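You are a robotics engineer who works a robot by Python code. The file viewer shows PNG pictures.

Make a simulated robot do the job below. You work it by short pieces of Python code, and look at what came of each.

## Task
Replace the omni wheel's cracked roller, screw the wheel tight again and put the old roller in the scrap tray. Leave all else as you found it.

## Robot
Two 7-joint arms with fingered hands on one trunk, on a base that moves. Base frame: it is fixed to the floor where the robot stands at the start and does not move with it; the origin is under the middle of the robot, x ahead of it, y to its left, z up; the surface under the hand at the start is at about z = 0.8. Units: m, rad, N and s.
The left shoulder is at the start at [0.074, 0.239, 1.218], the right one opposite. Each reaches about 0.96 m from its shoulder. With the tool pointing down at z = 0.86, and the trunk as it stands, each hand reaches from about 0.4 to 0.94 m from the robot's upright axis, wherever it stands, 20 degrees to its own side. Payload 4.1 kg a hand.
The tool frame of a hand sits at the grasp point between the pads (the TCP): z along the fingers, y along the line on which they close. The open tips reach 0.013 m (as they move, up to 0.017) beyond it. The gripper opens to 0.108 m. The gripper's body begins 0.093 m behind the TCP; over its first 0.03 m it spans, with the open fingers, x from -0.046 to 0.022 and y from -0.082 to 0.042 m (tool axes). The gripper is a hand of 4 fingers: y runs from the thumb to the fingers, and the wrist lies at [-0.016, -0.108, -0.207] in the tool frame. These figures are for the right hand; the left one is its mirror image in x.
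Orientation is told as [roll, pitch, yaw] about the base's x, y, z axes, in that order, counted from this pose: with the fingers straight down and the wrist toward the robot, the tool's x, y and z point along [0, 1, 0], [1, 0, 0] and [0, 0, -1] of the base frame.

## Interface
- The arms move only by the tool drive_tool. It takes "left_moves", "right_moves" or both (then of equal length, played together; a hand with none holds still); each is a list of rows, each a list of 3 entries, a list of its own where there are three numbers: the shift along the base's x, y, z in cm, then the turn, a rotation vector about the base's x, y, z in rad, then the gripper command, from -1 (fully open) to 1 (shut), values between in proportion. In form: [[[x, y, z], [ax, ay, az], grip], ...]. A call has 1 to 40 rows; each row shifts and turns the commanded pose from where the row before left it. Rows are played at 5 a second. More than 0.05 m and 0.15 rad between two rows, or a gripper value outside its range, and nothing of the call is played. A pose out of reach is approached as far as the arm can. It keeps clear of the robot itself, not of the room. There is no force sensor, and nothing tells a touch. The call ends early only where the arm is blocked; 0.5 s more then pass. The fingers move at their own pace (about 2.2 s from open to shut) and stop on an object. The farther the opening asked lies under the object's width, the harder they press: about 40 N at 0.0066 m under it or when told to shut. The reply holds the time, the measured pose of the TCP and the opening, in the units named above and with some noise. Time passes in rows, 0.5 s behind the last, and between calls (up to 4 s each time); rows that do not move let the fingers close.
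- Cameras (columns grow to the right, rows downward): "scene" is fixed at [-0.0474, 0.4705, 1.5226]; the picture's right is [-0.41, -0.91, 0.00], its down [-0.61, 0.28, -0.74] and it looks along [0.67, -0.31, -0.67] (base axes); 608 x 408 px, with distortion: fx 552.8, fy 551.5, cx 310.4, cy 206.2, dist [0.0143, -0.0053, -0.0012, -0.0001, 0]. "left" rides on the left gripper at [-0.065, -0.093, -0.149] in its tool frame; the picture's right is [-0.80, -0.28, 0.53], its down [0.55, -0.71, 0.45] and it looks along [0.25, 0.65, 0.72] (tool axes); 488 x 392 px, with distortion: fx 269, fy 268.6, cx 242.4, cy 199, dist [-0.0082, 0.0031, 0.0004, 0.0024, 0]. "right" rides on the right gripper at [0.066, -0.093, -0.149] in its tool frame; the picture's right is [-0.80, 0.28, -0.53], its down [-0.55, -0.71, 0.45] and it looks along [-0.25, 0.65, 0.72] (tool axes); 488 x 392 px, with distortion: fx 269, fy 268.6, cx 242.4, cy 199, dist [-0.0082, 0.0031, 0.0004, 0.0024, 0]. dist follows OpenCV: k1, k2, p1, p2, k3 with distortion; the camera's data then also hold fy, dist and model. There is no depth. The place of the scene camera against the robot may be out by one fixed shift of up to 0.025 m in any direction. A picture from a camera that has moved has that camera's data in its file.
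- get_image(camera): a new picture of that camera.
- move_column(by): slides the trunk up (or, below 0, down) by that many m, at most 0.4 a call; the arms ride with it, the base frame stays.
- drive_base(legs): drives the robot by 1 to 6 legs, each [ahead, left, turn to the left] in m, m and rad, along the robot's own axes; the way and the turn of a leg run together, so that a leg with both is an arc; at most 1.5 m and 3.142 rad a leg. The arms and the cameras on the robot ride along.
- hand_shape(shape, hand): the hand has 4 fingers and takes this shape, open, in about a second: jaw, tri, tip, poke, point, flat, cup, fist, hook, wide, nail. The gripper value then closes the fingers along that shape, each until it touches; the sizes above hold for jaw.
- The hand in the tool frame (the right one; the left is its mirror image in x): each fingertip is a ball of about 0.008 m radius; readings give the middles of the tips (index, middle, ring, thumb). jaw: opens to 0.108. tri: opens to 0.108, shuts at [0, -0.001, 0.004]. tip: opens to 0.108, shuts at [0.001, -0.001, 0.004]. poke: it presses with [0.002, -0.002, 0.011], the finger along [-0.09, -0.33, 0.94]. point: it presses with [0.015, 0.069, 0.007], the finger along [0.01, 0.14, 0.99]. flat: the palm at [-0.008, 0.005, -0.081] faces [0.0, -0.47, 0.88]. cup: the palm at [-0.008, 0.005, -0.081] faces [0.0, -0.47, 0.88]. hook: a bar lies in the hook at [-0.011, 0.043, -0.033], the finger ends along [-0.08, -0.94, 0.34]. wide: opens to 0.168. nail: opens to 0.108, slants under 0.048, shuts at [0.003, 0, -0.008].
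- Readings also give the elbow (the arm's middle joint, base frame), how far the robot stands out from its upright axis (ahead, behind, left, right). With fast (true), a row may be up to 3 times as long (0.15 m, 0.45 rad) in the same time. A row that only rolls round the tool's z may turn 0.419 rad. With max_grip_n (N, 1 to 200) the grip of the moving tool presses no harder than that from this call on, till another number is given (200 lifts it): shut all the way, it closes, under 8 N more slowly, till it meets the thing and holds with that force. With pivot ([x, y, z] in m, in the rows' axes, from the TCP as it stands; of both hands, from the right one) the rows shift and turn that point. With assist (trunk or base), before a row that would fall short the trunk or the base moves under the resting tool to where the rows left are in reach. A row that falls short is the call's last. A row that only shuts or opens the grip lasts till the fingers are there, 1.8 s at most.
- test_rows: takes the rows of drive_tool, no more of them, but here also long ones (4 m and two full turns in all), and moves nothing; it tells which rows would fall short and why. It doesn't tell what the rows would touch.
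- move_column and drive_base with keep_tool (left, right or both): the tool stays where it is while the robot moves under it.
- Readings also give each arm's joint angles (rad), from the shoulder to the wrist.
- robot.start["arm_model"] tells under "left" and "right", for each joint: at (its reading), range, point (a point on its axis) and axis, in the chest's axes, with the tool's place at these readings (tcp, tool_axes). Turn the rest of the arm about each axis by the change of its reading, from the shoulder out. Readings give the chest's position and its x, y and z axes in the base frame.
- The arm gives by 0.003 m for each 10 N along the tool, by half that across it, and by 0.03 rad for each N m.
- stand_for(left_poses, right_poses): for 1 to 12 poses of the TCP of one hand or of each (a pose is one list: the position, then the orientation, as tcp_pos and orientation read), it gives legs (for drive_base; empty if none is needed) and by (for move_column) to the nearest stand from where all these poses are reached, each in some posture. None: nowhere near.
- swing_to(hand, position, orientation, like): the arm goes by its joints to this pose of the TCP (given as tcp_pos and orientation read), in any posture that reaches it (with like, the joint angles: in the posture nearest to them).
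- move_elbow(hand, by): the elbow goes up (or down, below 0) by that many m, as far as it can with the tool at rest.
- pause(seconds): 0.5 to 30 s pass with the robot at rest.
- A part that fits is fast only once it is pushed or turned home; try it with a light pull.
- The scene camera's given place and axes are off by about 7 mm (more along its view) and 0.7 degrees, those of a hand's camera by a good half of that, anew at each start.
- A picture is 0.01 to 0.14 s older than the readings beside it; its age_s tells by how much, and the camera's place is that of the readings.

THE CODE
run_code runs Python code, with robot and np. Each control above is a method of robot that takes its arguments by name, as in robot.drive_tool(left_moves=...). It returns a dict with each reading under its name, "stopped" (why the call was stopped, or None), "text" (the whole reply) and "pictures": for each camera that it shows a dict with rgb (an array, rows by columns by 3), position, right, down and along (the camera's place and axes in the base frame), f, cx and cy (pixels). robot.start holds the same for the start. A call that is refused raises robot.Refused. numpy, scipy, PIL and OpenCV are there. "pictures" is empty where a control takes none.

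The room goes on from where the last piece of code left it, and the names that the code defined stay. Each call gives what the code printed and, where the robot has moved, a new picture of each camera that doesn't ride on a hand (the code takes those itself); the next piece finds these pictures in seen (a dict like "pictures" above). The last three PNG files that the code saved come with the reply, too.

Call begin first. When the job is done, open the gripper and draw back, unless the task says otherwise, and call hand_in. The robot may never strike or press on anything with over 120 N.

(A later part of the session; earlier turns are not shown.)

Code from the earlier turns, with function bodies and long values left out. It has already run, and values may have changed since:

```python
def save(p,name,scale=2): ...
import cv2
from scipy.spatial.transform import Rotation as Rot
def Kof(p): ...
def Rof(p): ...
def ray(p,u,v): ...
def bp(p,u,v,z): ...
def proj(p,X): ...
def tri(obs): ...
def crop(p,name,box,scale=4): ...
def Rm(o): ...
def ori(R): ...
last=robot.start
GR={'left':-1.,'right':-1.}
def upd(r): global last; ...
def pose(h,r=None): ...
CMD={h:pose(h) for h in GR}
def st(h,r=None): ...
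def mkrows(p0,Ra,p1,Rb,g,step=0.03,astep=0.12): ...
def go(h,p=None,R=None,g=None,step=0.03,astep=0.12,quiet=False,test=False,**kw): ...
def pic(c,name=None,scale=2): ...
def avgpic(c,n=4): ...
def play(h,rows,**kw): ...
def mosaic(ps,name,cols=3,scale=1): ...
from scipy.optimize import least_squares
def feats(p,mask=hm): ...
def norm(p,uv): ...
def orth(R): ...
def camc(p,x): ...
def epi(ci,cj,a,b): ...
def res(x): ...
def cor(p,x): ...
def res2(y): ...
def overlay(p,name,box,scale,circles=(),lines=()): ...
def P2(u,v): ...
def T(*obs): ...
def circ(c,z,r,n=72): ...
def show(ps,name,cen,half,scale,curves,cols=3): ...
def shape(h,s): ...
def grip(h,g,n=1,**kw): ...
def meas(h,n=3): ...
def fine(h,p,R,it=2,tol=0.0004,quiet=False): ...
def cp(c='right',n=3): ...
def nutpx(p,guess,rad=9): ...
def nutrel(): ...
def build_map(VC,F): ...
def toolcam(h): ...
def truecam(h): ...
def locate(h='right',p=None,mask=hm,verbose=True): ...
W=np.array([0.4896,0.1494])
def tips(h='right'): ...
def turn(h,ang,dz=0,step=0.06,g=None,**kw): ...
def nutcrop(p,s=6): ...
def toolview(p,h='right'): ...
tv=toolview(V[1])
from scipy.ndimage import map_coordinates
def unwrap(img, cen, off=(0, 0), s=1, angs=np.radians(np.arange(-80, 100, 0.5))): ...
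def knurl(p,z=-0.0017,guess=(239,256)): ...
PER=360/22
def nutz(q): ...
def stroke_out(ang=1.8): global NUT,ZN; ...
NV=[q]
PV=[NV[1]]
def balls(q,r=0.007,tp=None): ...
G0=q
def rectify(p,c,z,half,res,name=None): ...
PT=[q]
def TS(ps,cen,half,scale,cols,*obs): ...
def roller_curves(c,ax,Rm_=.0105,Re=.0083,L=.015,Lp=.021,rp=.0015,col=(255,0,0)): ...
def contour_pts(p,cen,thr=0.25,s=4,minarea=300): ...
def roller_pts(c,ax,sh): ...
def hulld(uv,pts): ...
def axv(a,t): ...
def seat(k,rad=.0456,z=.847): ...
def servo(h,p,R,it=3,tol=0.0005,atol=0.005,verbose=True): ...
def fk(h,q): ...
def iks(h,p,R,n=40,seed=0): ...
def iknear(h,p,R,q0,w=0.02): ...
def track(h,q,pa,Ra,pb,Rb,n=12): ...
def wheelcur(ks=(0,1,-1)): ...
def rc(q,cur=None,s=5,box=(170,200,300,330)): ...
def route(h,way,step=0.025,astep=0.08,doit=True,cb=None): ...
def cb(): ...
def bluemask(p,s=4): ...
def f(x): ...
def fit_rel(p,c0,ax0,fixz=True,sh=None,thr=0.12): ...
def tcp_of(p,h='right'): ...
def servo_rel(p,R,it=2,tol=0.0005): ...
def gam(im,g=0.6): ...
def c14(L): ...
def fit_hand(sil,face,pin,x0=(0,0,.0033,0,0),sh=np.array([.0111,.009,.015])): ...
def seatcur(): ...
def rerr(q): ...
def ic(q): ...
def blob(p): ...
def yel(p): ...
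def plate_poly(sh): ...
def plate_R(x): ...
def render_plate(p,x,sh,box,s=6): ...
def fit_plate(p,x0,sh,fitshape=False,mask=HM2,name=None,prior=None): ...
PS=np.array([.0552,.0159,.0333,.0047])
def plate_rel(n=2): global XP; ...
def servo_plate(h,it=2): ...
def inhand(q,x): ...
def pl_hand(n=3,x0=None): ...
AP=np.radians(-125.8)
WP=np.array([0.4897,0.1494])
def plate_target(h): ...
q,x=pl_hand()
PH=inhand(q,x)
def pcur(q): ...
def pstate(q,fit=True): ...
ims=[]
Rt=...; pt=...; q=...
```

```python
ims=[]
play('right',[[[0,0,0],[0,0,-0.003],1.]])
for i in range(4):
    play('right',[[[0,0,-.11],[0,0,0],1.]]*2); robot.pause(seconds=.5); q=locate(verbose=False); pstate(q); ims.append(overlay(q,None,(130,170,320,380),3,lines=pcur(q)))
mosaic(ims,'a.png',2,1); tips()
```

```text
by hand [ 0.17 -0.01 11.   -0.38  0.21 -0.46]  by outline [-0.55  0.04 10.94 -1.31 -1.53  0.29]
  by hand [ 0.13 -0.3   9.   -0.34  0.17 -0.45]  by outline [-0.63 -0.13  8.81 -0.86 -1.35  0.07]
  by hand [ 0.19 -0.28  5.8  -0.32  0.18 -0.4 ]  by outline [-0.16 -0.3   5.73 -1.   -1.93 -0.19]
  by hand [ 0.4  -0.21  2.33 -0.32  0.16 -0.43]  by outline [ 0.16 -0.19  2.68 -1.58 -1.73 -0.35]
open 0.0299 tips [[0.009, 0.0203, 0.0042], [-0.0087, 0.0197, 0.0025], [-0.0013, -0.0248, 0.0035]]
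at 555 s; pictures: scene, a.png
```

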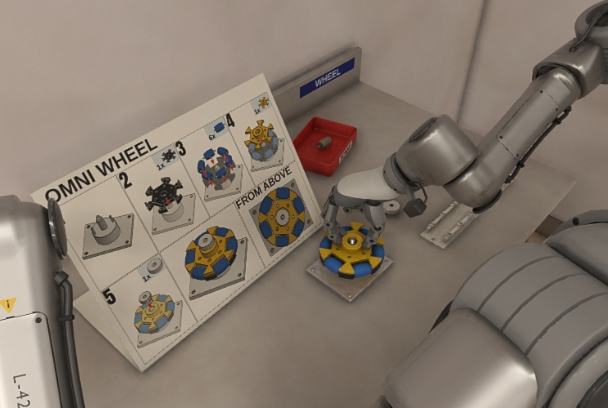

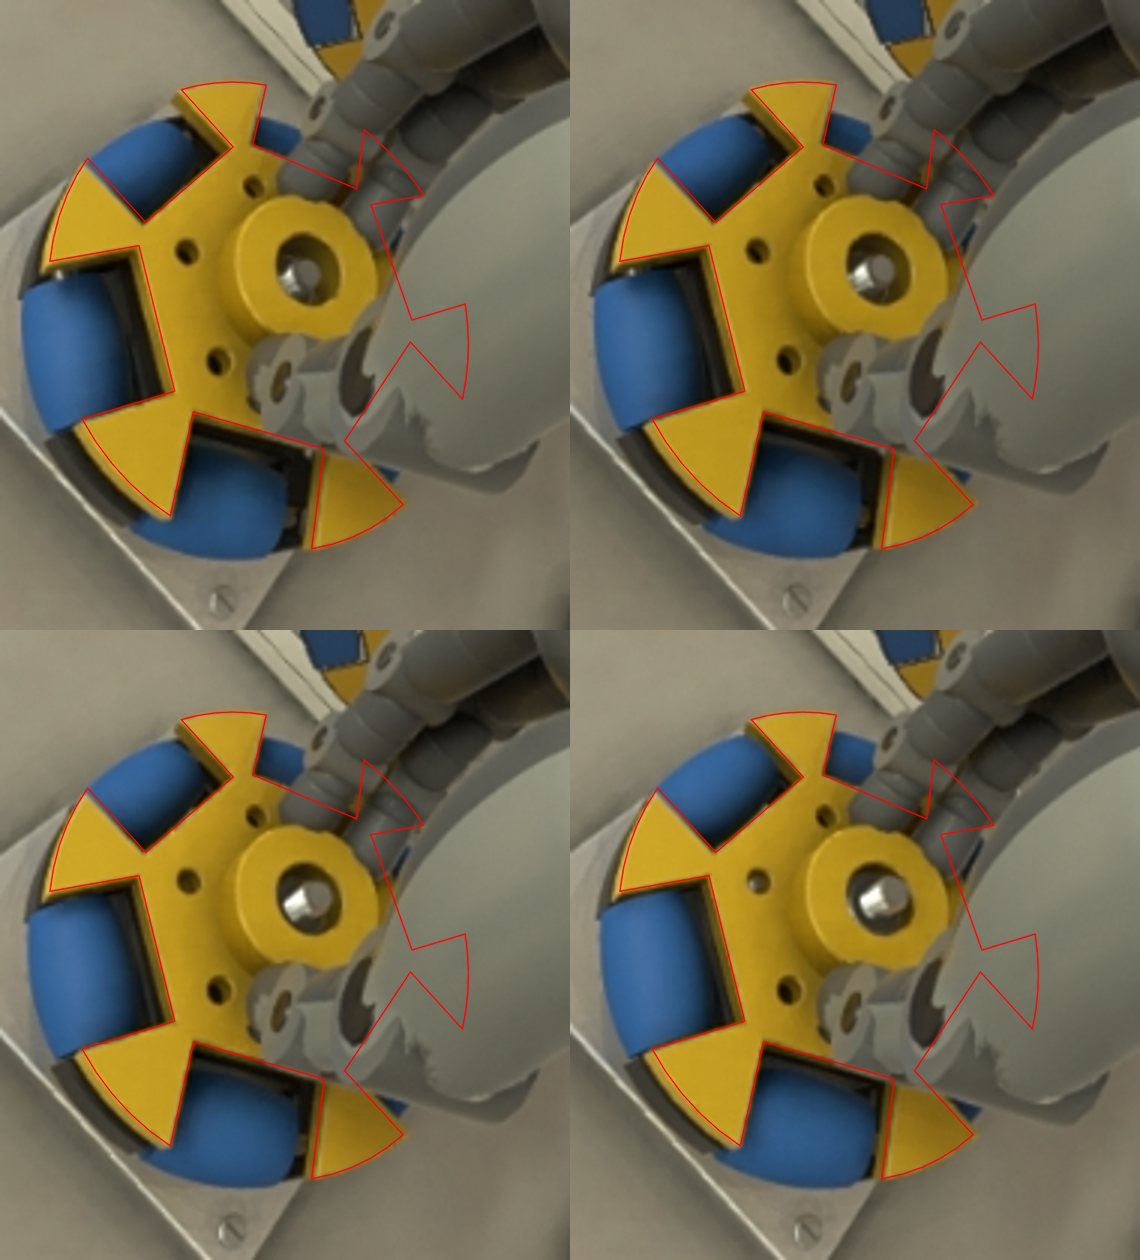

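```python
for i in range(2):
    play('right',[[[0,0,-.1],[0,0,0],1.]]*2); robot.pause(seconds=.5); q=locate(verbose=False); pstate(q)
play('right',[[[0,0,.15],[0,0,0],1.]])
grip('right',0.35,2); grip('right',0.2,2); q=locate(); pstate(q); A1=q
CMD['right']=(q['tcp'][0],CMD['right'][1])
go('right',CMD['right'][0]+[0,0,0.03],step=0.006,quiet=True)
route('right',[([0.59,0.01,0.90],[0,0,1.0])],step=0.02); robot.pause(seconds=.5); A2=locate(p=cp(n=4))
ims=[]
for p in (A1,G0,A2,PV[0]):
    u,v=proj(p,[*W,.85])[0].round().astype(int); P=plate_poly(PS); top=np.c_[np.vstack([P,P[:1]]),np.zeros(len(P)+1)]@plate_R([0,0,0,0,0,AP]).T+[*WP,.8548]
    ims.append(overlay(p,None,(u-90,v-90,u+90,v+90),4,lines=[(proj(p,top),(255,0,0))]))
mosaic(ims,'a.png',2,1)
```

```text
by hand [ 0.48  0.    0.97 -0.39  0.27 -0.43]  by outline [ 0.06 -0.09  1.66 -1.56 -0.88 -0.17]
  by hand [ 0.9  -0.47 -0.9  -0.33  0.2  -0.44]  by outline [ 0.1   0.01 -0.43 -0.34 -0.39 -0.33]
loc n 262 rms 0.30 tcp [0.4921 0.1493 0.8688] ori [0.0235 0.0074 0.7459] read [0.4913 0.1492 0.8685] [0.021 0.008 0.745]
  by hand [ 0.35 -0.44  0.24 -0.43  0.31 -0.46]  by outline [-0.06  0.01  0.03 -0.28 -0.08 -0.32]
right t 565.1 pos [0.5891 0.009  0.9   ] ori [-0.003  0.001  0.997] open 0.0423 stop None q [ 1.461  0.787 -1.784  1.983  0.791 -0.578  0.948]
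loc n 159 rms 0.34 tcp [0.5906 0.0093 0.9006] ori [0.0002 0.0036 0.9992] read [0.5891 0.009  0.9   ] [-0.003  0.001  0.997]
at 566 s; pictures: scene, a.png
```

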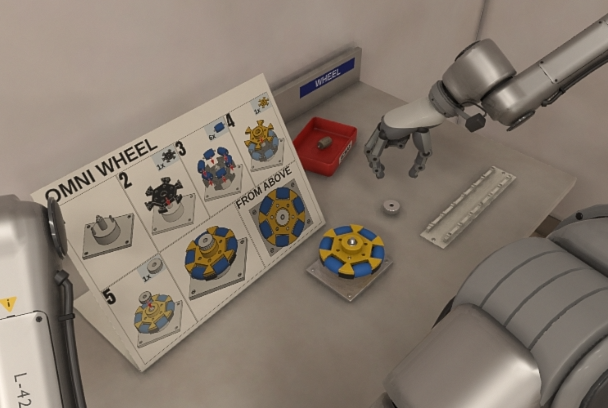

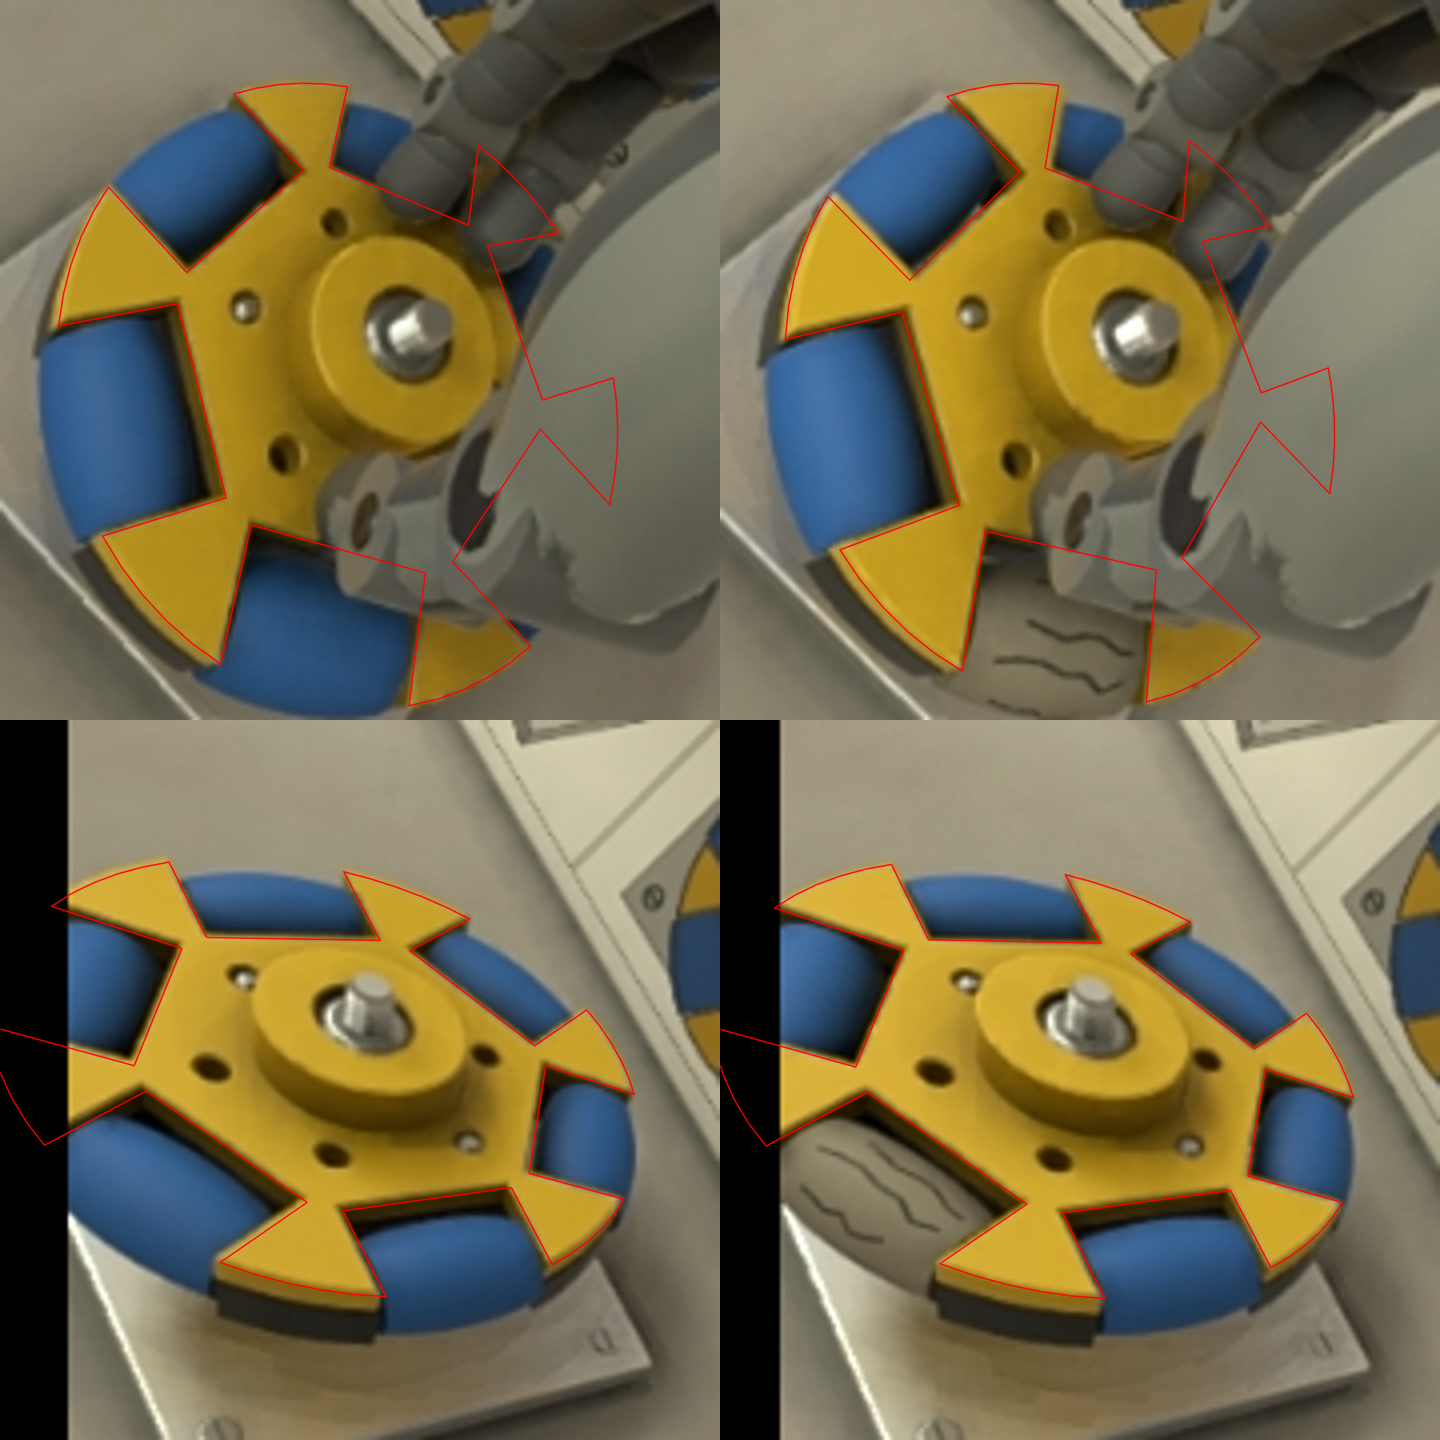

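```python
a=CMD['right']; 
rows=[[list((np.array([*W,0.92])-a[0])*100),[0,0,0.6],0.2],[[0,0,-3.5],[0,0,0],.2]]+[[[0,0,0],[0,0,-.1],.2]]*22
print(robot.test_rows(right_moves=rows)['text'])
q_=np.array(last['right_joint angles']); pa,Ra=a
for y in (1.6,1.2,.8,.4,0,-.3):
    q_,e=track('right',q_,pa,Ra,np.array([*W,.885]),Rm([0,0,y]),6); pa,Ra=np.array([*W,.885]),Rm([0,0,y]); print(y,q_.round(2),round(e,4),fk('right',q_)[2][3:6].round(2).tolist())
obs=[(p,*nutpx(p,proj(p,[.5899,.008,.816])[0])) for p in (A2,NV[0],NV[1],PT[1])]
print(tri(obs)); print([bp(*o,.8155) for o in obs])
```

```text
every row is in reach
right fingertips at the last pose, as now bent (base frame): [[0.52, 0.14, 0.881], [0.509, 0.125, 0.881], [0.468, 0.131, 0.946], [0.464, 0.164, 0.883]]
1.6 [ 1.7   0.43 -1.97  1.89  1.1  -0.25  0.53] 0.0004 [[0.47, -0.24, 1.29], [0.49, -0.16, 1.22], [0.51, 0.04, 1.09]]
1.2 [ 1.45  0.48 -1.74  1.98  0.71 -0.7   1.02] 0.0001 [[0.47, -0.28, 1.2], [0.47, -0.18, 1.15], [0.47, 0.04, 1.09]]
0.8 [ 1.36  0.42 -1.67  2.02  0.55 -1.07  1.4 ] 0.0001 [[0.46, -0.27, 1.16], [0.46, -0.17, 1.12], [0.43, 0.06, 1.09]]
0.4 [ 1.32  0.32 -1.62  2.02  0.54 -1.42  1.73] 0.0 [[0.46, -0.24, 1.14], [0.45, -0.14, 1.1], [0.4, 0.09, 1.09]]
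0 [ 1.29  0.21 -1.57  1.95  0.61 -1.72  2.03] 0.0 [[0.45, -0.2, 1.12], [0.43, -0.09, 1.09], [0.38, 0.13, 1.09]]
-0.3 [ 1.28  0.12 -1.53  1.87  0.71 -1.9   2.26] 0.0 [[0.45, -0.17, 1.11], [0.43, -0.06, 1.08], [0.38, 0.17, 1.09]]
(array([0.5906, 0.0082, 0.8154]), [array([0.1, 0.2]), array([-0.4,  0.4]), array([0., 0.]), array([ 0.2, -0.4])])
[array([0.5905, 0.0084, 0.8155]), array([0.5909, 0.0084, 0.8155]), array([0.5905, 0.0082, 0.8155]), array([0.5905, 0.0077, 0.8155])]
at 566 s; pictures: scene
```

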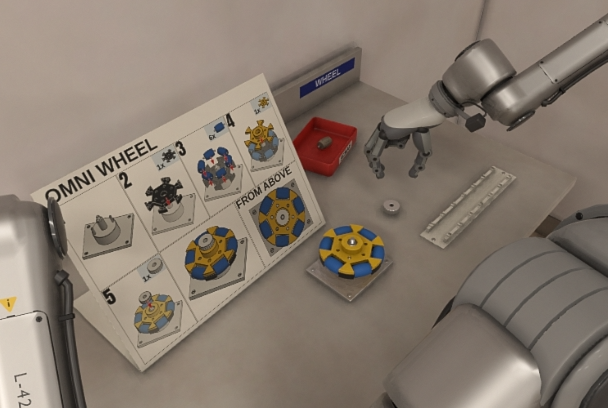

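```python
NC=np.array([0.5906,0.0082,0.8155]); Rn=Rm([0,0,1.0])
def servo_nut(h,it=2):
    for k in range(it+1):
        upd(robot.pause(seconds=.5)); q=locate(verbose=False); t,R=q['tcp']
        uv=nutpx(q,proj(q,NC)[0]); c=bp(q,*uv,NC[2]); dp=(c+[0,0,h])-t; dr=Rot.from_matrix(Rn@R.T).as_rotvec()
        print(' n',q['n'],'err',-dp*1000,-dr,c)
        if np.linalg.norm(dp)>.008: raise RuntimeError
        if k==it or np.linalg.norm(dp)<.0005: break
        play('right',[[list(dp*75),list(dr*.7*(np.linalg.norm(dr)>.004)),GR['right']]])
    CMD['right']=(t,Rn); return q
go('right',NC+[0,0,.02],Rn,g=0.15,step=0.015,quiet=True); servo_nut(.02,1)
go('right',CMD['right'][0]-[0,0,.016],step=0.004,quiet=True); servo_nut(.003,2)
go('right',CMD['right'][0]-[0,0,.004],step=0.002,quiet=True); q0=servo_nut(-.0015,2); tips()
grip('right',1,4,max_grip_n=8); robot.pause(seconds=1); tips(); q1=cp()
ims=[nutcrop(q0),nutcrop(q1)]
for dz,n in [(.1,5),(.6,8)]:
    play('right',[[[0,0,dz],[0,0,0],1.]]*n); robot.pause(seconds=.5); tips(); q2=cp(n=5); ims.append(nutcrop(q2))
mosaic(ims,'a.png',2,1.5)
```

```text
n 40 err [ 2.533  -0.864  -0.8136] [-0.0008 -0.0018 -0.0034] [0.5899 0.0084 0.8155]
 n 43 err [-0.0268 -0.6706  0.1675] [ 0.0003 -0.0015 -0.0033] [0.5899 0.0085 0.8155]
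 n 19 err [ 0.0458 -0.5278  1.6703] [-0.0021  0.0006 -0.0042] [0.59   0.0083 0.8155]
 n 14 err [-1.2448 -0.678   1.2456] [-0.006  -0.0042 -0.0041] [0.5907 0.0085 0.8155]
 n 13 err [-0.1758 -0.5045 -0.4426] [-0.0023  0.0011 -0.0005] [0.5908 0.0079 0.8155]
 n 13 err [-0.5902  0.1514  0.5515] [-0.0053 -0.002  -0.0022] [0.591  0.0088 0.8155]
 n 13 err [-0.9484 -0.6335  1.2234] [ 0.0017 -0.0032  0.0004] [0.5908 0.0071 0.8155]
 n 10 err [-0.5248  0.6706  0.6707] [-0.0012 -0.0012  0.0031] [0.5917 0.0075 0.8155]
open 0.0453 tips [[0.0101, 0.031, 0.0039], [-0.0095, 0.0302, 0.0042], [-0.0028, -0.0307, 0.0032]]
open 0.0218 tips [[0.0085, 0.0171, 0.0058], [-0.0094, 0.0175, 0.0038], [-0.0021, -0.025, 0.0042]]
open 0.0235 tips [[0.0089, 0.0182, 0.004], [-0.0105, 0.0169, 0.0042], [-0.0015, -0.0226, 0.0031]]
open 0.0235 tips [[0.0089, 0.0182, 0.004], [-0.0105, 0.0169, 0.0042], [-0.0015, -0.0226, 0.0031]]
at 583 s; pictures: scene, a.png
```

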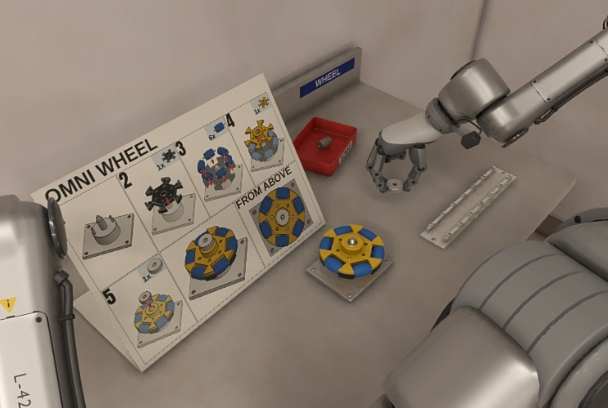

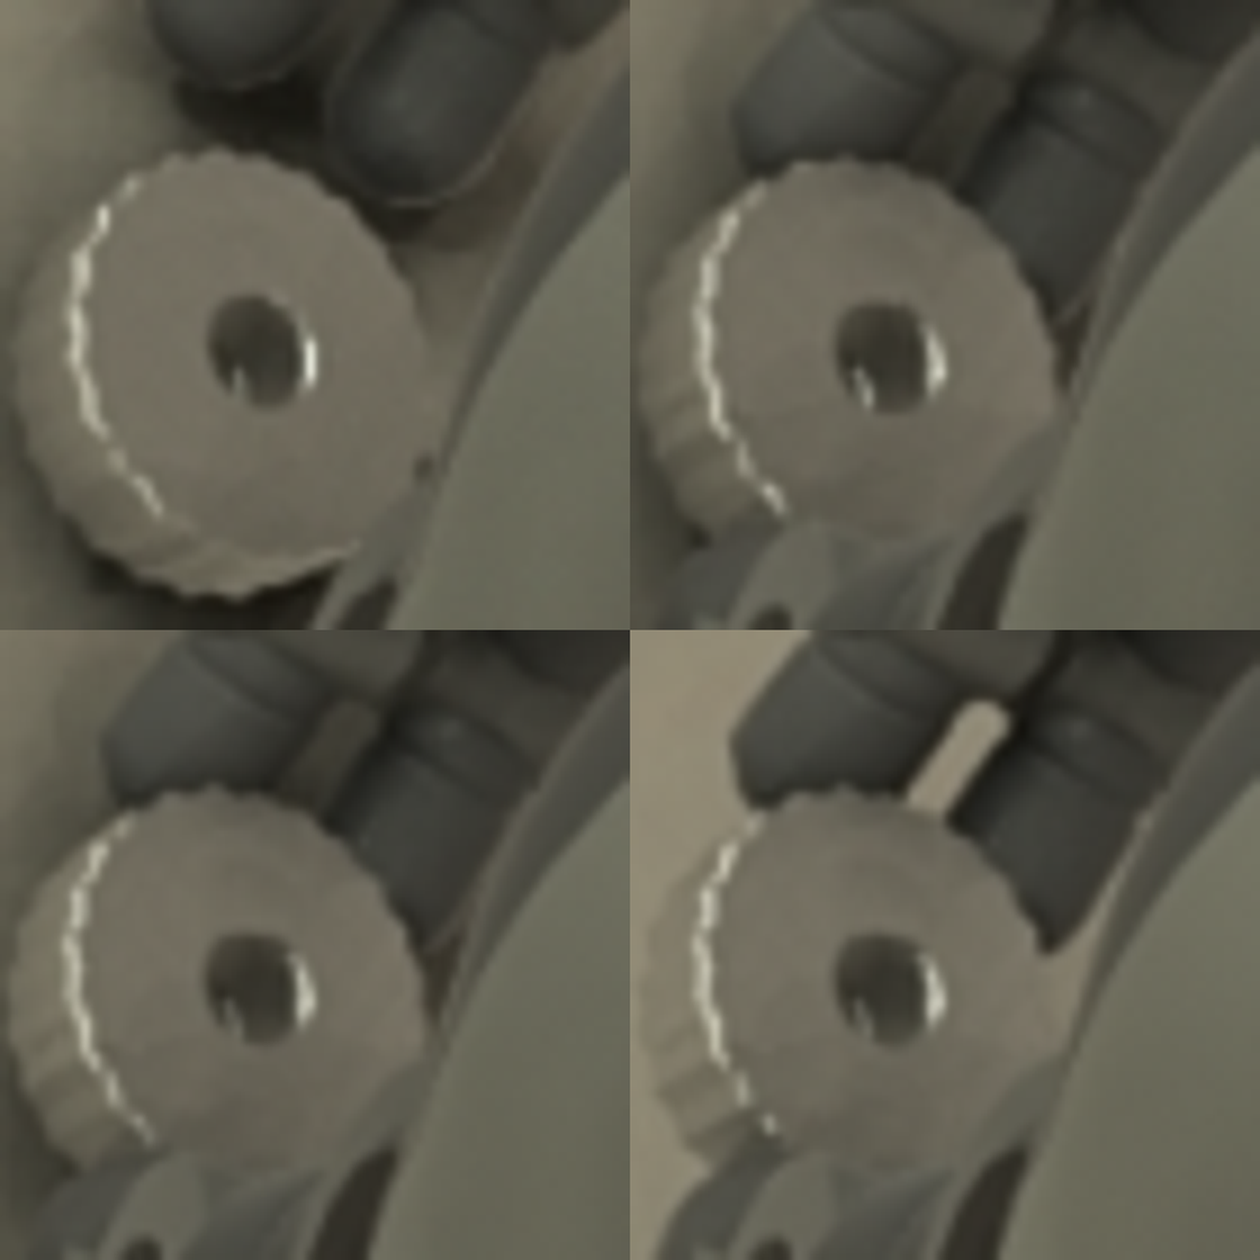

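```python
def c9(L): return (np.array(L,float)+.5)/9-.5+[210,220]
def rim_pts(p,uvc,z=-0.002):
    c=bp(tv,*uvc,z); g=cv2.GaussianBlur(np.asarray(p['rgb'],float).mean(2),(0,0),.5); out=[];kind=[]
    rr=np.arange(.0135,.0185,.00005)
    for a in np.radians(np.arange(-62,128,2.)):
        X=c+np.outer(rr,[np.cos(a),np.sin(a),0]); uv=proj(tv,X); v=map_coordinates(g,[uv[:,1],uv[:,0]],order=3)
        d=np.degrees(a)
        if d<8:
            i=v.argmax()
            if v[i]-np.median(v)>15: out.append(uv[i]); kind.append(0)
        elif d>32:
            gr=-np.gradient(v); i=gr.argmax()
            if v[max(0,i-15)]-v[min(len(v)-1,i+15)]>15: out.append(uv[i]); kind.append(1)
    return np.array(out),np.array(kind)
def fit_nut(p,zp=-0.002,guess=(238,259)):
    uvc=nutpx(p,guess); pts,kind=rim_pts(p,uvc,zp)
    def f(x):
        n=np.array([x[3],x[4],1.]); n/=np.linalg.norm(n)
        D=np.array([ray(tv,*u) for u in pts]); o=tv['position']; X=o+D*(((x[:3]-o)@n)/(D@n))[:,None]
        r=np.linalg.norm(X-x[:3],axis=1)-np.where(kind==0,x[5],x[5]+.0005)
        return np.r_[r/.0003,(proj(tv,x[:3])[0]-uvc)/.08,(x[2]-zp)/.0003]
    s=least_squares(f,np.r_[bp(tv,*uvc,zp),0,0,.0155],x_scale=[.001]*3+[.03]*2+[.001],loss='soft_l1')
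    print(uvc,s.x[:3]*1000,np.degrees(s.x[3:5]),s.x[5],len(pts),s.fun.std()); return s.x
for p in (q0,q1,q2,NV[0]): xn=fit_nut(p,-0.001)
xn=fit_nut(q2,-0.001)
```

```text
[237.8994 258.359 ] [-0.7262 -0.3885 -1.0099] [-0.319   1.2024] 0.015311722219470796 80 0.49020473258006214
[237.6811 258.9113] [-0.6904 -0.8745 -1.0117] [-1.4376 -0.5878] 0.015274726349419312 82 0.5748153545350151
[237.4812 259.159 ] [-0.6127 -1.1087 -1.0192] [-0.2437 -0.2541] 0.015342705203976433 75 1.1257540791606089
[237.7182 258.8476] [-0.7246 -0.7656 -1.0152] [-0.4452  1.3802] 0.015243186891331776 82 0.6079821194156294
[237.4812 259.159 ] [-0.6127 -1.1087 -1.0192] [-0.2437 -0.2541] 0.015342705203976433 75 1.1257540791606089
at 583 s; pictures: none, as the robot has not moved
```

```python
NH=xn[:3].copy(); WN=np.array([0.4894,0.1496]); Y0=1.3; Rq=Rm([0,0,Y0])
def nut_target(z,R): return np.array([*WN,z])-R@NH
route('right',[([0.57,0.04,0.92],[0,0,1.1]),(nut_target(.92,Rq),Rq)],step=0.02,astep=0.06)
q=servo('right',nut_target(.92,Rq),Rq,it=1); print(nutpx(q,(238,259)))
show([q],'a.png',[*W,.89],60,7,[(circ(W,.8765,.004),(0,255,0))],1)
go('right',nut_target(.895,Rq),step=0.005,quiet=True); q=servo('right',nut_target(.895,Rq),Rq,it=5,tol=0.00035)
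def nstate(q):
    t,R=q['tcp']; uv=nutpx(q,(238,259)); c=t+R@NH
    print('  nut top',((c-[*WN,0])*1000).round(2),'uv',uv.round(2),'ori',ori(R),'n',q['n'],'open',last['right_opening']); return c
nstate(q); overlay(q,'b.png',(180,200,300,320),6)
```

```text
right t 584.2 pos [0.5683 0.0397 0.9184] ori [0.001 0.    1.102] open 0.0235 stop None q [ 1.546  0.747 -1.808  2.016  0.859 -0.541  0.906]
right t 586.1 pos [0.4872 0.1514 0.918 ] ori [0.003 0.    1.301] open 0.0235 stop None q [ 1.553  0.501 -1.761  2.011  0.819 -0.616  0.932]
servo n 179 it 1 err mm [-0.6627  0.2631 -1.2479] rad [0.0026 0.0039 0.0021]
[237.5142 259.1645]
servo n 196 it 4 err mm [-0.0683  0.1016 -0.2849] rad [-0.0033 -0.0012  0.0025]
  nut top [ -0.07   0.11 894.72] uv [237.37 259.77] ori [-0.002   0.0028  1.3025] n 196 open 0.0234
at 595 s; pictures: scene, a.png, b.png
```

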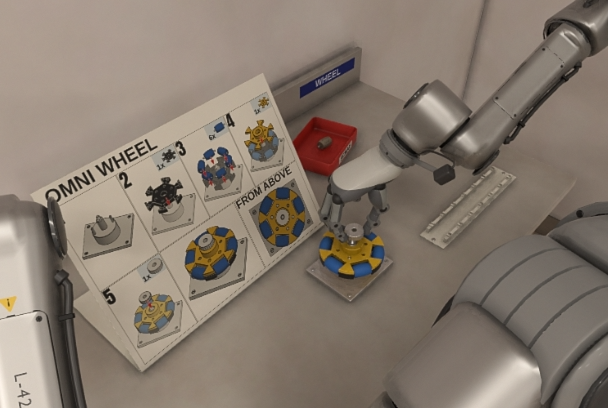

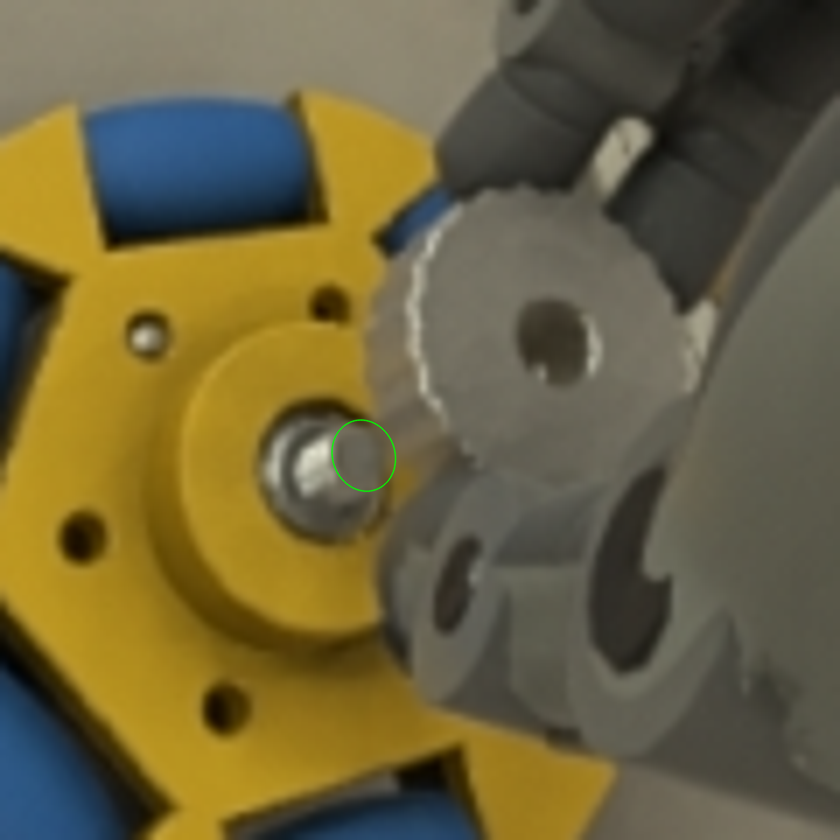

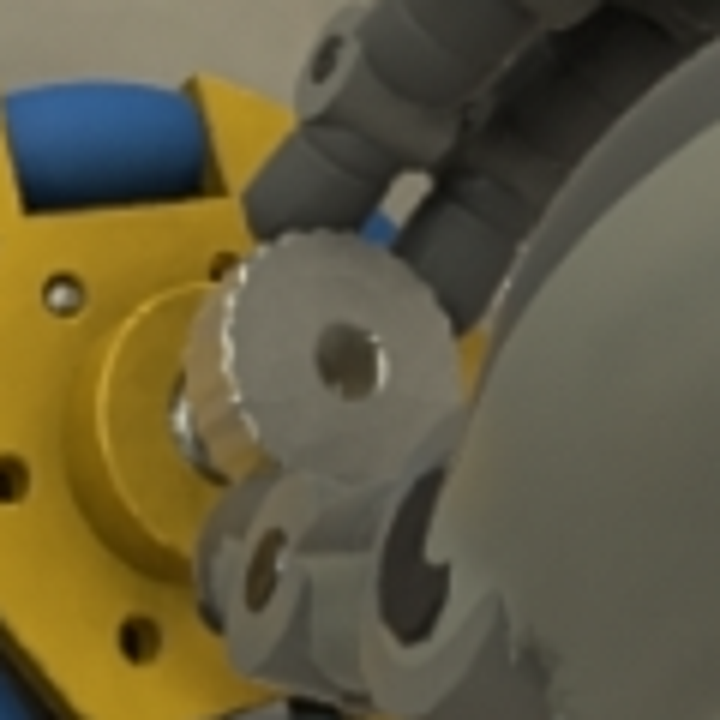

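```python
c=nstate(q); ims=[]
for i in range(6):
    d=np.r_[(WN-c[:2])*100*0.4,-0.15]
    play('right',[[list(d),[0,0,0],1.]]); robot.pause(seconds=.5); q=locate(verbose=False); c=nstate(q); ims.append(overlay(q,None,(190,210,290,310),4.5))
    if c[2]<0.8878: break
mosaic(ims,'a.png',3,1)
```

```text
nut top [ -0.07   0.11 894.72] uv [237.37 259.77] ori [-0.002   0.0028  1.3025] n 196 open 0.0234
  nut top [ -0.06  -0.54 893.29] uv [237.44 259.72] ori [-0.0012  0.0029  1.3024] n 194 open 0.0234
  nut top [ -0.63   0.21 890.73] uv [237.37 259.63] ori [-0.0018  0.0029  1.3019] n 186 open 0.0234
  nut top [  0.8    0.33 889.63] uv [237.36 259.63] ori [-0.0013  0.0026  1.3025] n 186 open 0.0234
  nut top [ -0.09   0.03 889.12] uv [237.42 259.57] ori [-0.0017  0.0034  1.3015] n 197 open 0.0234
  nut top [  0.66   0.38 887.92] uv [237.71 259.35] ori [-0.0015  0.0025  1.3023] n 193 open 0.0234
  nut top [  0.63   0.71 885.52] uv [237.91 258.79] ori [-0.0028  0.0015  1.3018] n 191 open 0.0235
at 602 s; pictures: scene, a.png
```

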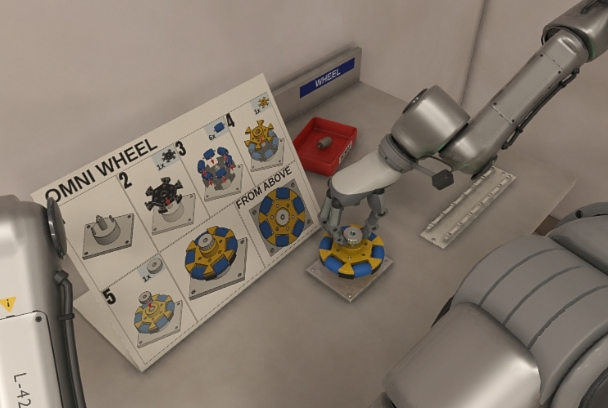

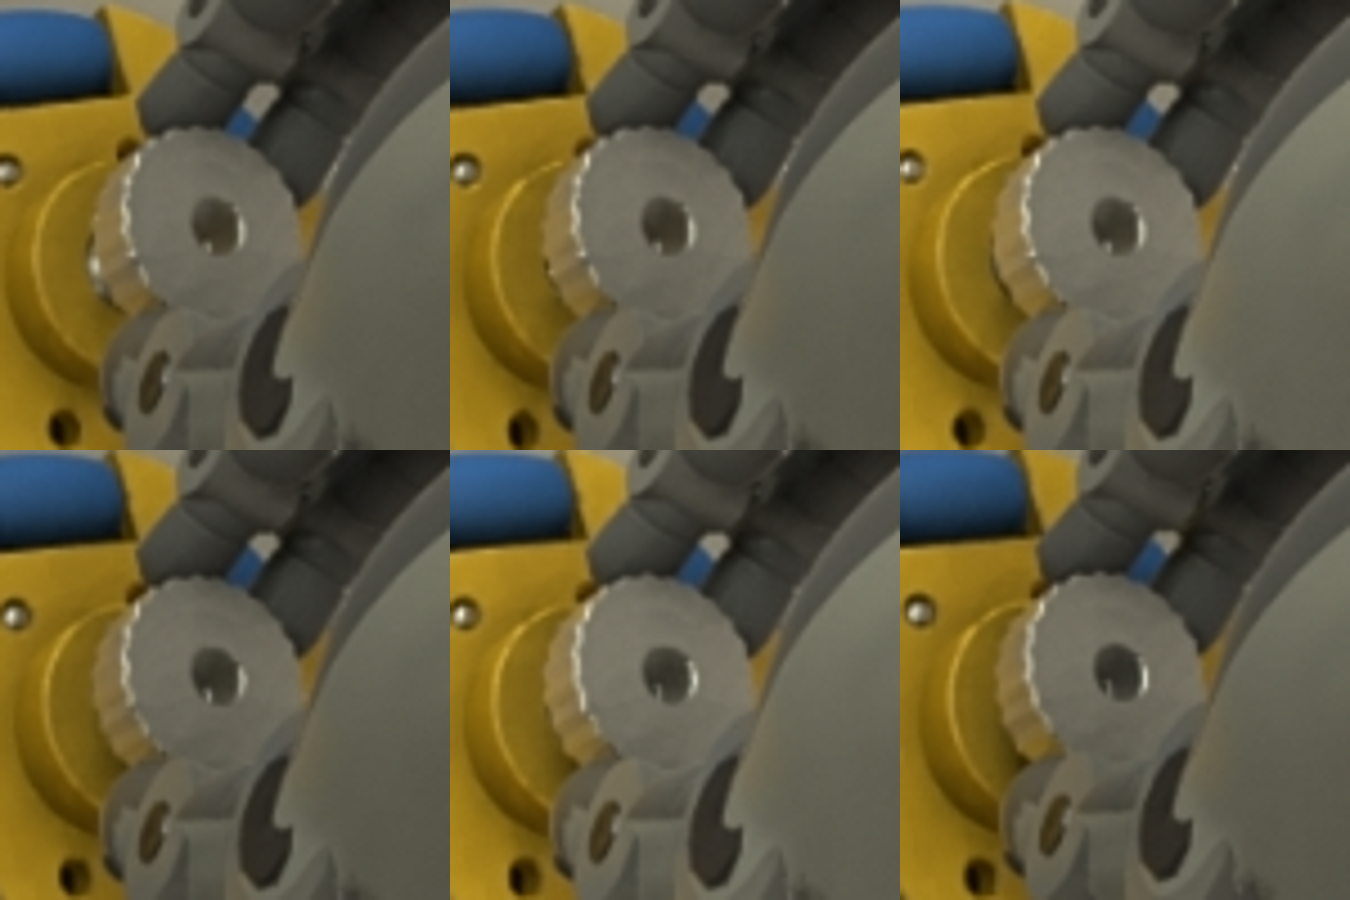

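```python
ZN=0.8875; print(nutz(q))
t,R=q['tcp']; CMD['right']=(t,Rq)
piv=R@NH
play('right',[[list(np.r_[(WN-c[:2])*100*0.5,0]),[0,0,0],1.]])
r=turn('right',-1.5,-0.0004,step=0.06,pivot=[float(piv[0]),float(piv[1]),0.]); robot.pause(seconds=.5); q=locate(); nstate(q); print(nutz(q)); ims=[overlay(q,None,(190,210,290,310),6)]
play('right',[[[0,0,.15],[0,0,0],1.]]*3); robot.pause(seconds=.5); q=locate(); nstate(q); print(nutz(q)); ims.append(overlay(q,None,(190,210,290,310),6))
play('right',[[[0,0,-.15],[0,0,0],1.]]*2); robot.pause(seconds=.5); q=locate(); nstate(q); print(nutz(q))
mosaic(ims,'a.png',2,1)
```

```text
(array([0.4893, 0.1498, 0.8874]), array([237.9112, 258.7933]))
loc n 126 rms 0.37 tcp [0.4914 0.1487 0.8846] ori [-0.0045 -0.0016 -0.1971] read [0.4924 0.1499 0.8851] [-0.008  0.    -0.197]
  nut top [  0.76  -1.25 885.67] uv [237.77 258.78] ori [-0.0045 -0.0016 -0.1971] n 126 open 0.0232
(array([0.4895, 0.1493, 0.8877]), array([237.7709, 258.7778]))
loc n 121 rms 0.34 tcp [0.4915 0.1486 0.8864] ori [-0.0061  0.001  -0.195 ] read [0.4922 0.1489 0.8861] [-0.006  0.002 -0.193]
  nut top [  0.9   -1.41 887.4 ] uv [236.16 259.73] ori [-0.0061  0.001  -0.195 ] n 121 open 0.0219
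(array([0.4894, 0.1492, 0.8876]), array([236.1631, 259.7288]))
loc n 119 rms 0.37 tcp [0.4919 0.1488 0.8857] ori [-0.0042 -0.0001 -0.1949] read [0.4923 0.1491 0.8856] [-0.005  0.001 -0.197]
  nut top [  1.32  -1.15 886.75] uv [236.79 260.2 ] ori [-0.0042 -0.0001 -0.1949] n 119 open 0.0215
(array([0.4894, 0.1493, 0.8875]), array([236.7917, 260.2025]))
at 612 s; pictures: scene, a.png
```

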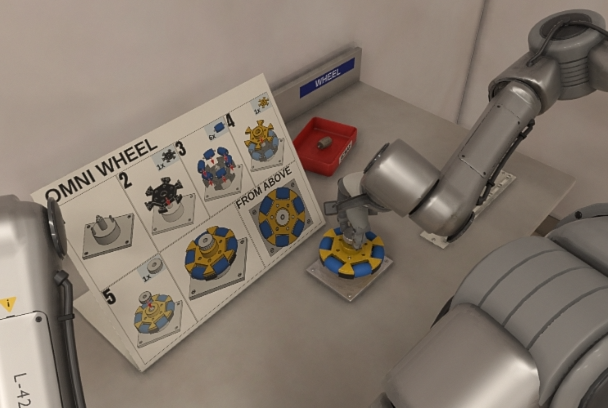

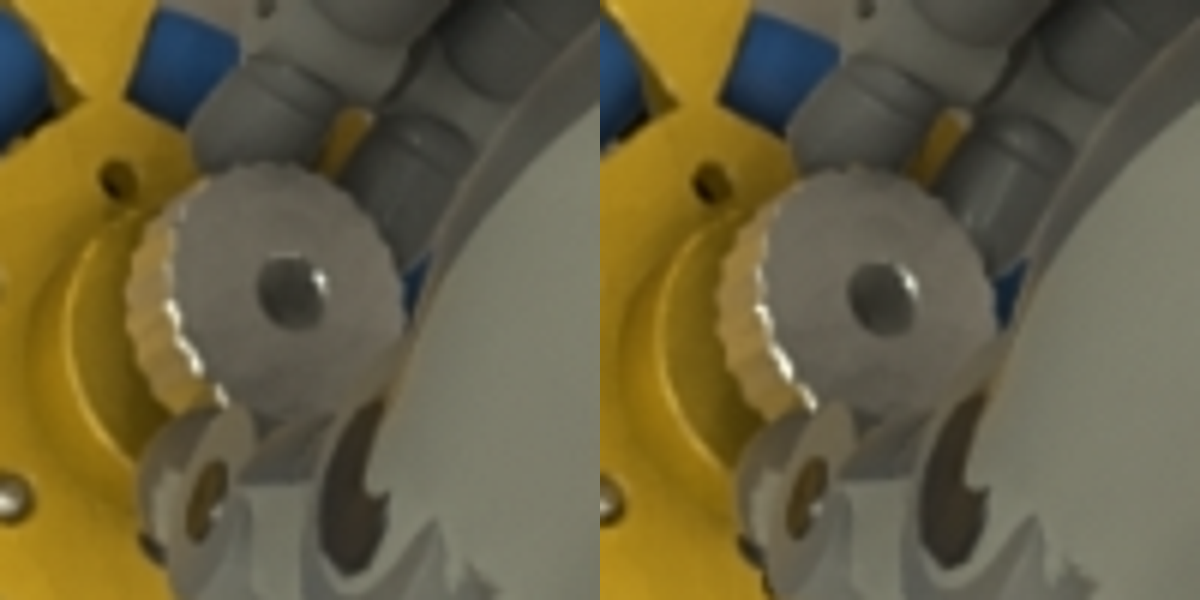

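```python
ZN=0.8876; TIN=1.5; LOG2=[]
grip('right',0.1,2)
q=locate(verbose=False); CMD['right']=(q['tcp'][0],Rm([0,0,-0.2]))
def stroke_in(ang=1.6,force=12):
    global ZN,TIN
    turn('right',ang,0,step=0.14)
    q=servo('right',[*W,ZN-0.0022],[0,0,-0.2+ang],tol=0.0007,it=2,verbose=False)
    grip('right',1,2,max_grip_n=force); k0=knurl(cp(n=2))
    r=turn('right',-ang,-0.00125*ang/6.283,step=0.1); TIN+=ang
    if r.get('bad'): raise RuntimeError
    k1=knurl(cp(n=2))
    grip('right',0.1,2); q=locate(verbose=False); X,uv=nutz(q); ZN=X[2]; LOG2.append((TIN,ZN))
    print('turned %.1f z %.4f xy'%(TIN,ZN),X[:2],'knurl %.1f -> %.1f'%(k0[2],k1[2]),'tcp',q['tcp'][0]); return q
for i in range(5): q=stroke_in()
show([q],'a.png',[*W,.88],70,6,[(circ(W,.8819,.016),(255,0,0))],1)
```

```text
turned 3.1 z 0.8874 xy [0.4897 0.1495] knurl 1.6 -> -0.5 tcp [0.4912 0.1479 0.8846]
turned 4.7 z 0.8869 xy [0.4896 0.1494] knurl 1.0 -> 0.4 tcp [0.4907 0.148  0.8856]
turned 6.3 z 0.8866 xy [0.4895 0.1493] knurl 1.7 -> 1.3 tcp [0.4898 0.1478 0.8841]
turned 7.9 z 0.8863 xy [0.4895 0.1493] knurl 1.6 -> 2.0 tcp [0.4909 0.1482 0.8849]
turned 9.5 z 0.8861 xy [0.4896 0.1494] knurl 3.2 -> 2.0 tcp [0.4907 0.1475 0.8848]
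at 672 s; pictures: scene, a.png
```

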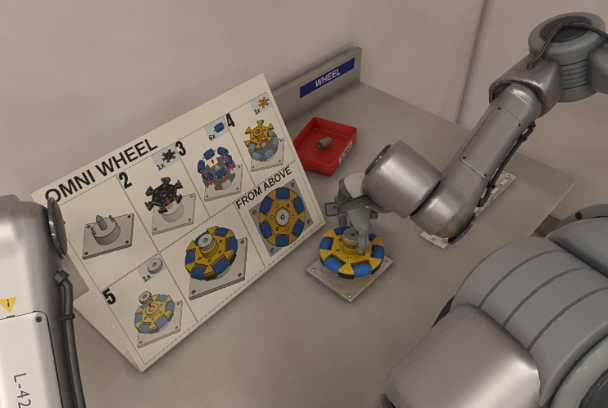

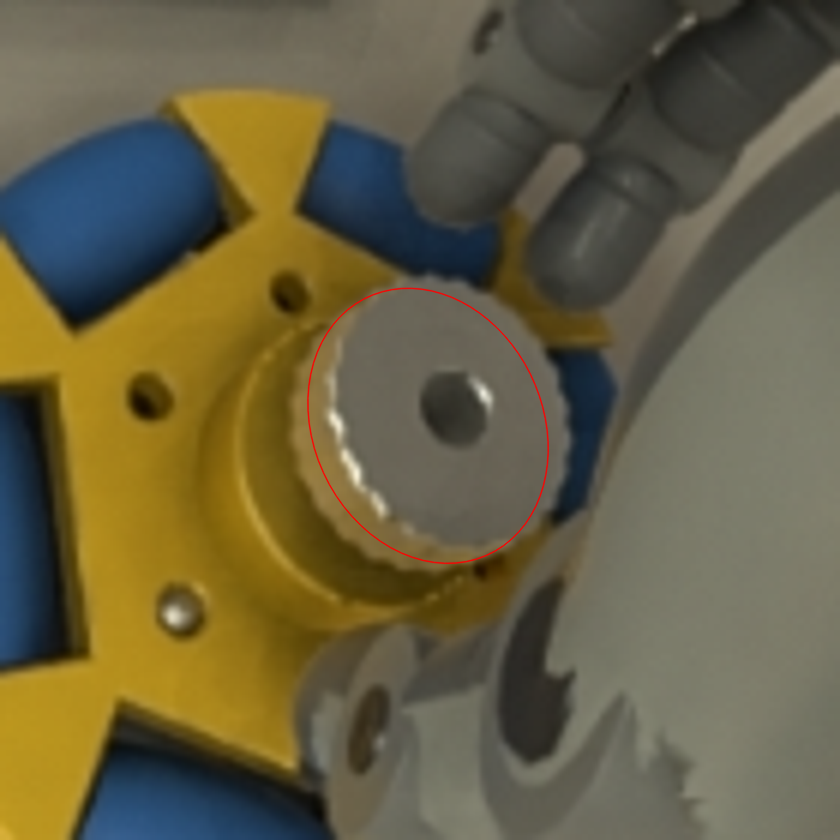

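```python
for i in range(8): q=stroke_in()
show([q],'a.png',[*W,.88],70,6,[(circ(W,.8819,.016),(255,0,0))],1)
```

```text
turned 11.1 z 0.8859 xy [0.4896 0.1494] knurl 3.0 -> 1.4 tcp [0.4902 0.1475 0.8835]
turned 12.7 z 0.8855 xy [0.4895 0.1493] knurl 3.1 -> 2.1 tcp [0.4899 0.1485 0.8846]
turned 14.3 z 0.8851 xy [0.4896 0.1494] knurl 2.8 -> 1.4 tcp [0.4907 0.1472 0.8841]
turned 15.9 z 0.8848 xy [0.4896 0.1494] knurl 1.3 -> 1.3 tcp [0.4901 0.1476 0.8837]
turned 17.5 z 0.8845 xy [0.4895 0.1493] knurl 2.4 -> 0.9 tcp [0.49   0.1476 0.883 ]
turned 19.1 z 0.8844 xy [0.4897 0.1495] knurl 1.5 -> 1.6 tcp [0.49   0.1469 0.8841]
turned 20.7 z 0.8839 xy [0.4895 0.1494] knurl 2.7 -> 1.2 tcp [0.4902 0.1487 0.8828]
turned 22.3 z 0.8836 xy [0.4896 0.1494] knurl 2.4 -> 1.2 tcp [0.4901 0.1489 0.8825]
at 769 s; pictures: scene, a.png
```

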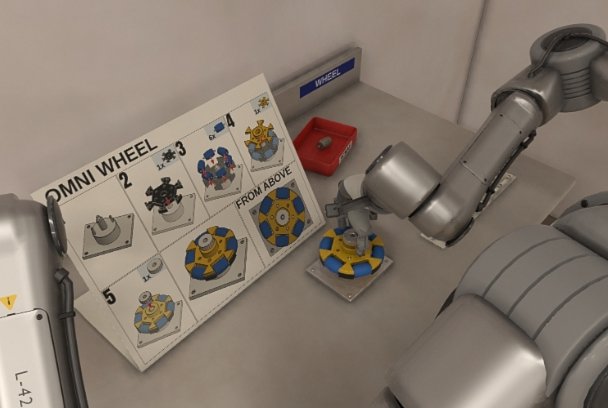

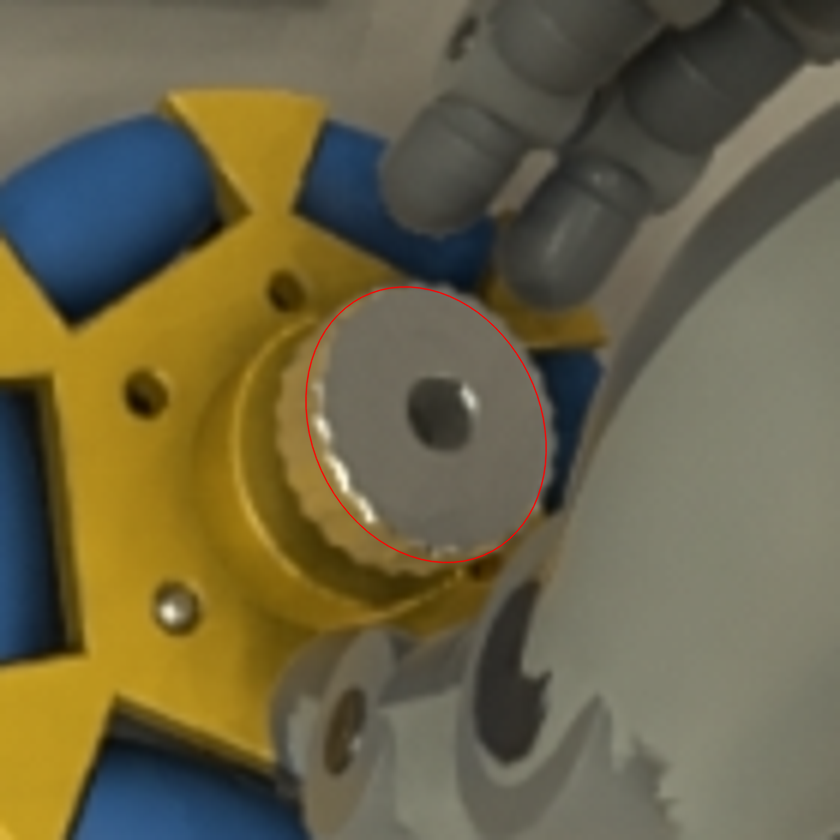

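```python
q=stroke_in()
def monitored(force,ang=1.6,n=16,y0=1.4,stop=4):
    global TIN
    turn('right',y0-ori(CMD['right'][1])[2],0,step=0.14)
    q=servo('right',[*W,ZN-0.0025],[0,0,y0],tol=0.0006,it=3)
    grip('right',1,3,max_grip_n=force); tips(); ph=knurl(cp(n=2))[2]; slip=0; U=[]; stalled=0; tot=0
    for i in range(n):
        y=last['right_orientation'][2]
        r=turn('right',-ang/n,-0.00002,step=0.05); k=knurl(cp(n=2)); U.append(k[4])
        dy=np.degrees(y-last['right_orientation'][2])
        d=(k[2]-ph+PER*0.62)%PER-PER*0.62; ph=k[2]; slip+=d; tot+=dy+d
        print('yaw %.2f hand %.1f slip %.1f nut total %.1f amp %.0f'%(last['right_orientation'][2],dy,d,tot,k[3]),last['right_opening'],k[0].round(1))
        stalled=stalled+1 if dy+d<0.25*np.degrees(ang/n) else 0
        if stalled>=stop or r.get('bad'): break
    TIN+=np.radians(tot); tips(); return U
U=monitored(25); mosaic([u[40:,:200] for u in U],'a.png',4,1.6)
grip('right',0.1,2); q=locate(); print(TIN,nutz(q))
```

```text
turned 23.9 z 0.8833 xy [0.4896 0.1494] knurl 2.4 -> 0.6 tcp [0.4903 0.1479 0.8827]
servo n 144 it 1 err mm [-0.3943  0.1749  0.0093] rad [-0.001  -0.0017 -0.0025]
open 0.0206 tips [[0.0107, 0.0178, 0.0048], [-0.0116, 0.0173, 0.0039], [-0.001, -0.0195, 0.0024]]
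yaw 1.30 hand 5.8 slip -0.7 nut total 5.1 amp 122 0.02 [237.1 256.7]
yaw 1.20 hand 5.7 slip 0.2 nut total 11.1 amp 106 0.0197 [237.3 257.1]
yaw 1.10 hand 5.4 slip 0.3 nut total 16.9 amp 100 0.0196 [237.3 257.1]
yaw 1.00 hand 5.8 slip -0.4 nut total 22.3 amp 92 0.0196 [237.1 257.1]
yaw 0.90 hand 5.7 slip -0.7 nut total 27.3 amp 84 0.0198 [236.8 257.9]
yaw 0.80 hand 5.8 slip 0.9 nut total 34.0 amp 97 0.0196 [237.1 258. ]
yaw 0.70 hand 5.8 slip -0.8 nut total 39.1 amp 103 0.0196 [236.7 258.1]
yaw 0.60 hand 5.6 slip 0.2 nut total 44.9 amp 99 0.0195 [236.7 258.1]
yaw 0.50 hand 5.9 slip -0.3 nut total 50.5 amp 121 0.0196 [236.8 258.2]
yaw 0.40 hand 5.6 slip 0.5 nut total 56.5 amp 141 0.0195 [236.8 258.3]
yaw 0.30 hand 5.8 slip -0.1 nut total 62.2 amp 121 0.0196 [236.8 258.3]
yaw 0.20 hand 5.4 slip -0.4 nut total 67.2 amp 119 0.0192 [236.7 258.3]
yaw 0.11 hand 5.5 slip -1.3 nut total 71.3 amp 123 0.0191 [236.8 257.8]
yaw 0.01 hand 5.7 slip -0.7 nut total 76.3 amp 118 0.0191 [236.9 258.1]
yaw -0.09 hand 5.6 slip -1.6 nut total 80.3 amp 118 0.0197 [236.6 257.9]
yaw -0.19 hand 5.6 slip -1.0 nut total 84.9 amp 135 0.0194 [236.7 258.4]
open 0.0194 tips [[0.0096, 0.0171, 0.0048], [-0.009, 0.0184, 0.0042], [-0.0012, -0.0208, 0.002]]
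loc n 109 rms 0.35 tcp [0.4902 0.1471 0.8812] ori [-0.0036 -0.0012 -0.1969] read [0.4896 0.1476 0.881 ] [-0.002  0.001 -0.197]
25.382334460093652 (array([0.4895, 0.1493, 0.8831]), array([234.9936, 256.864 ]))
at 804 s; pictures: scene, a.png
```

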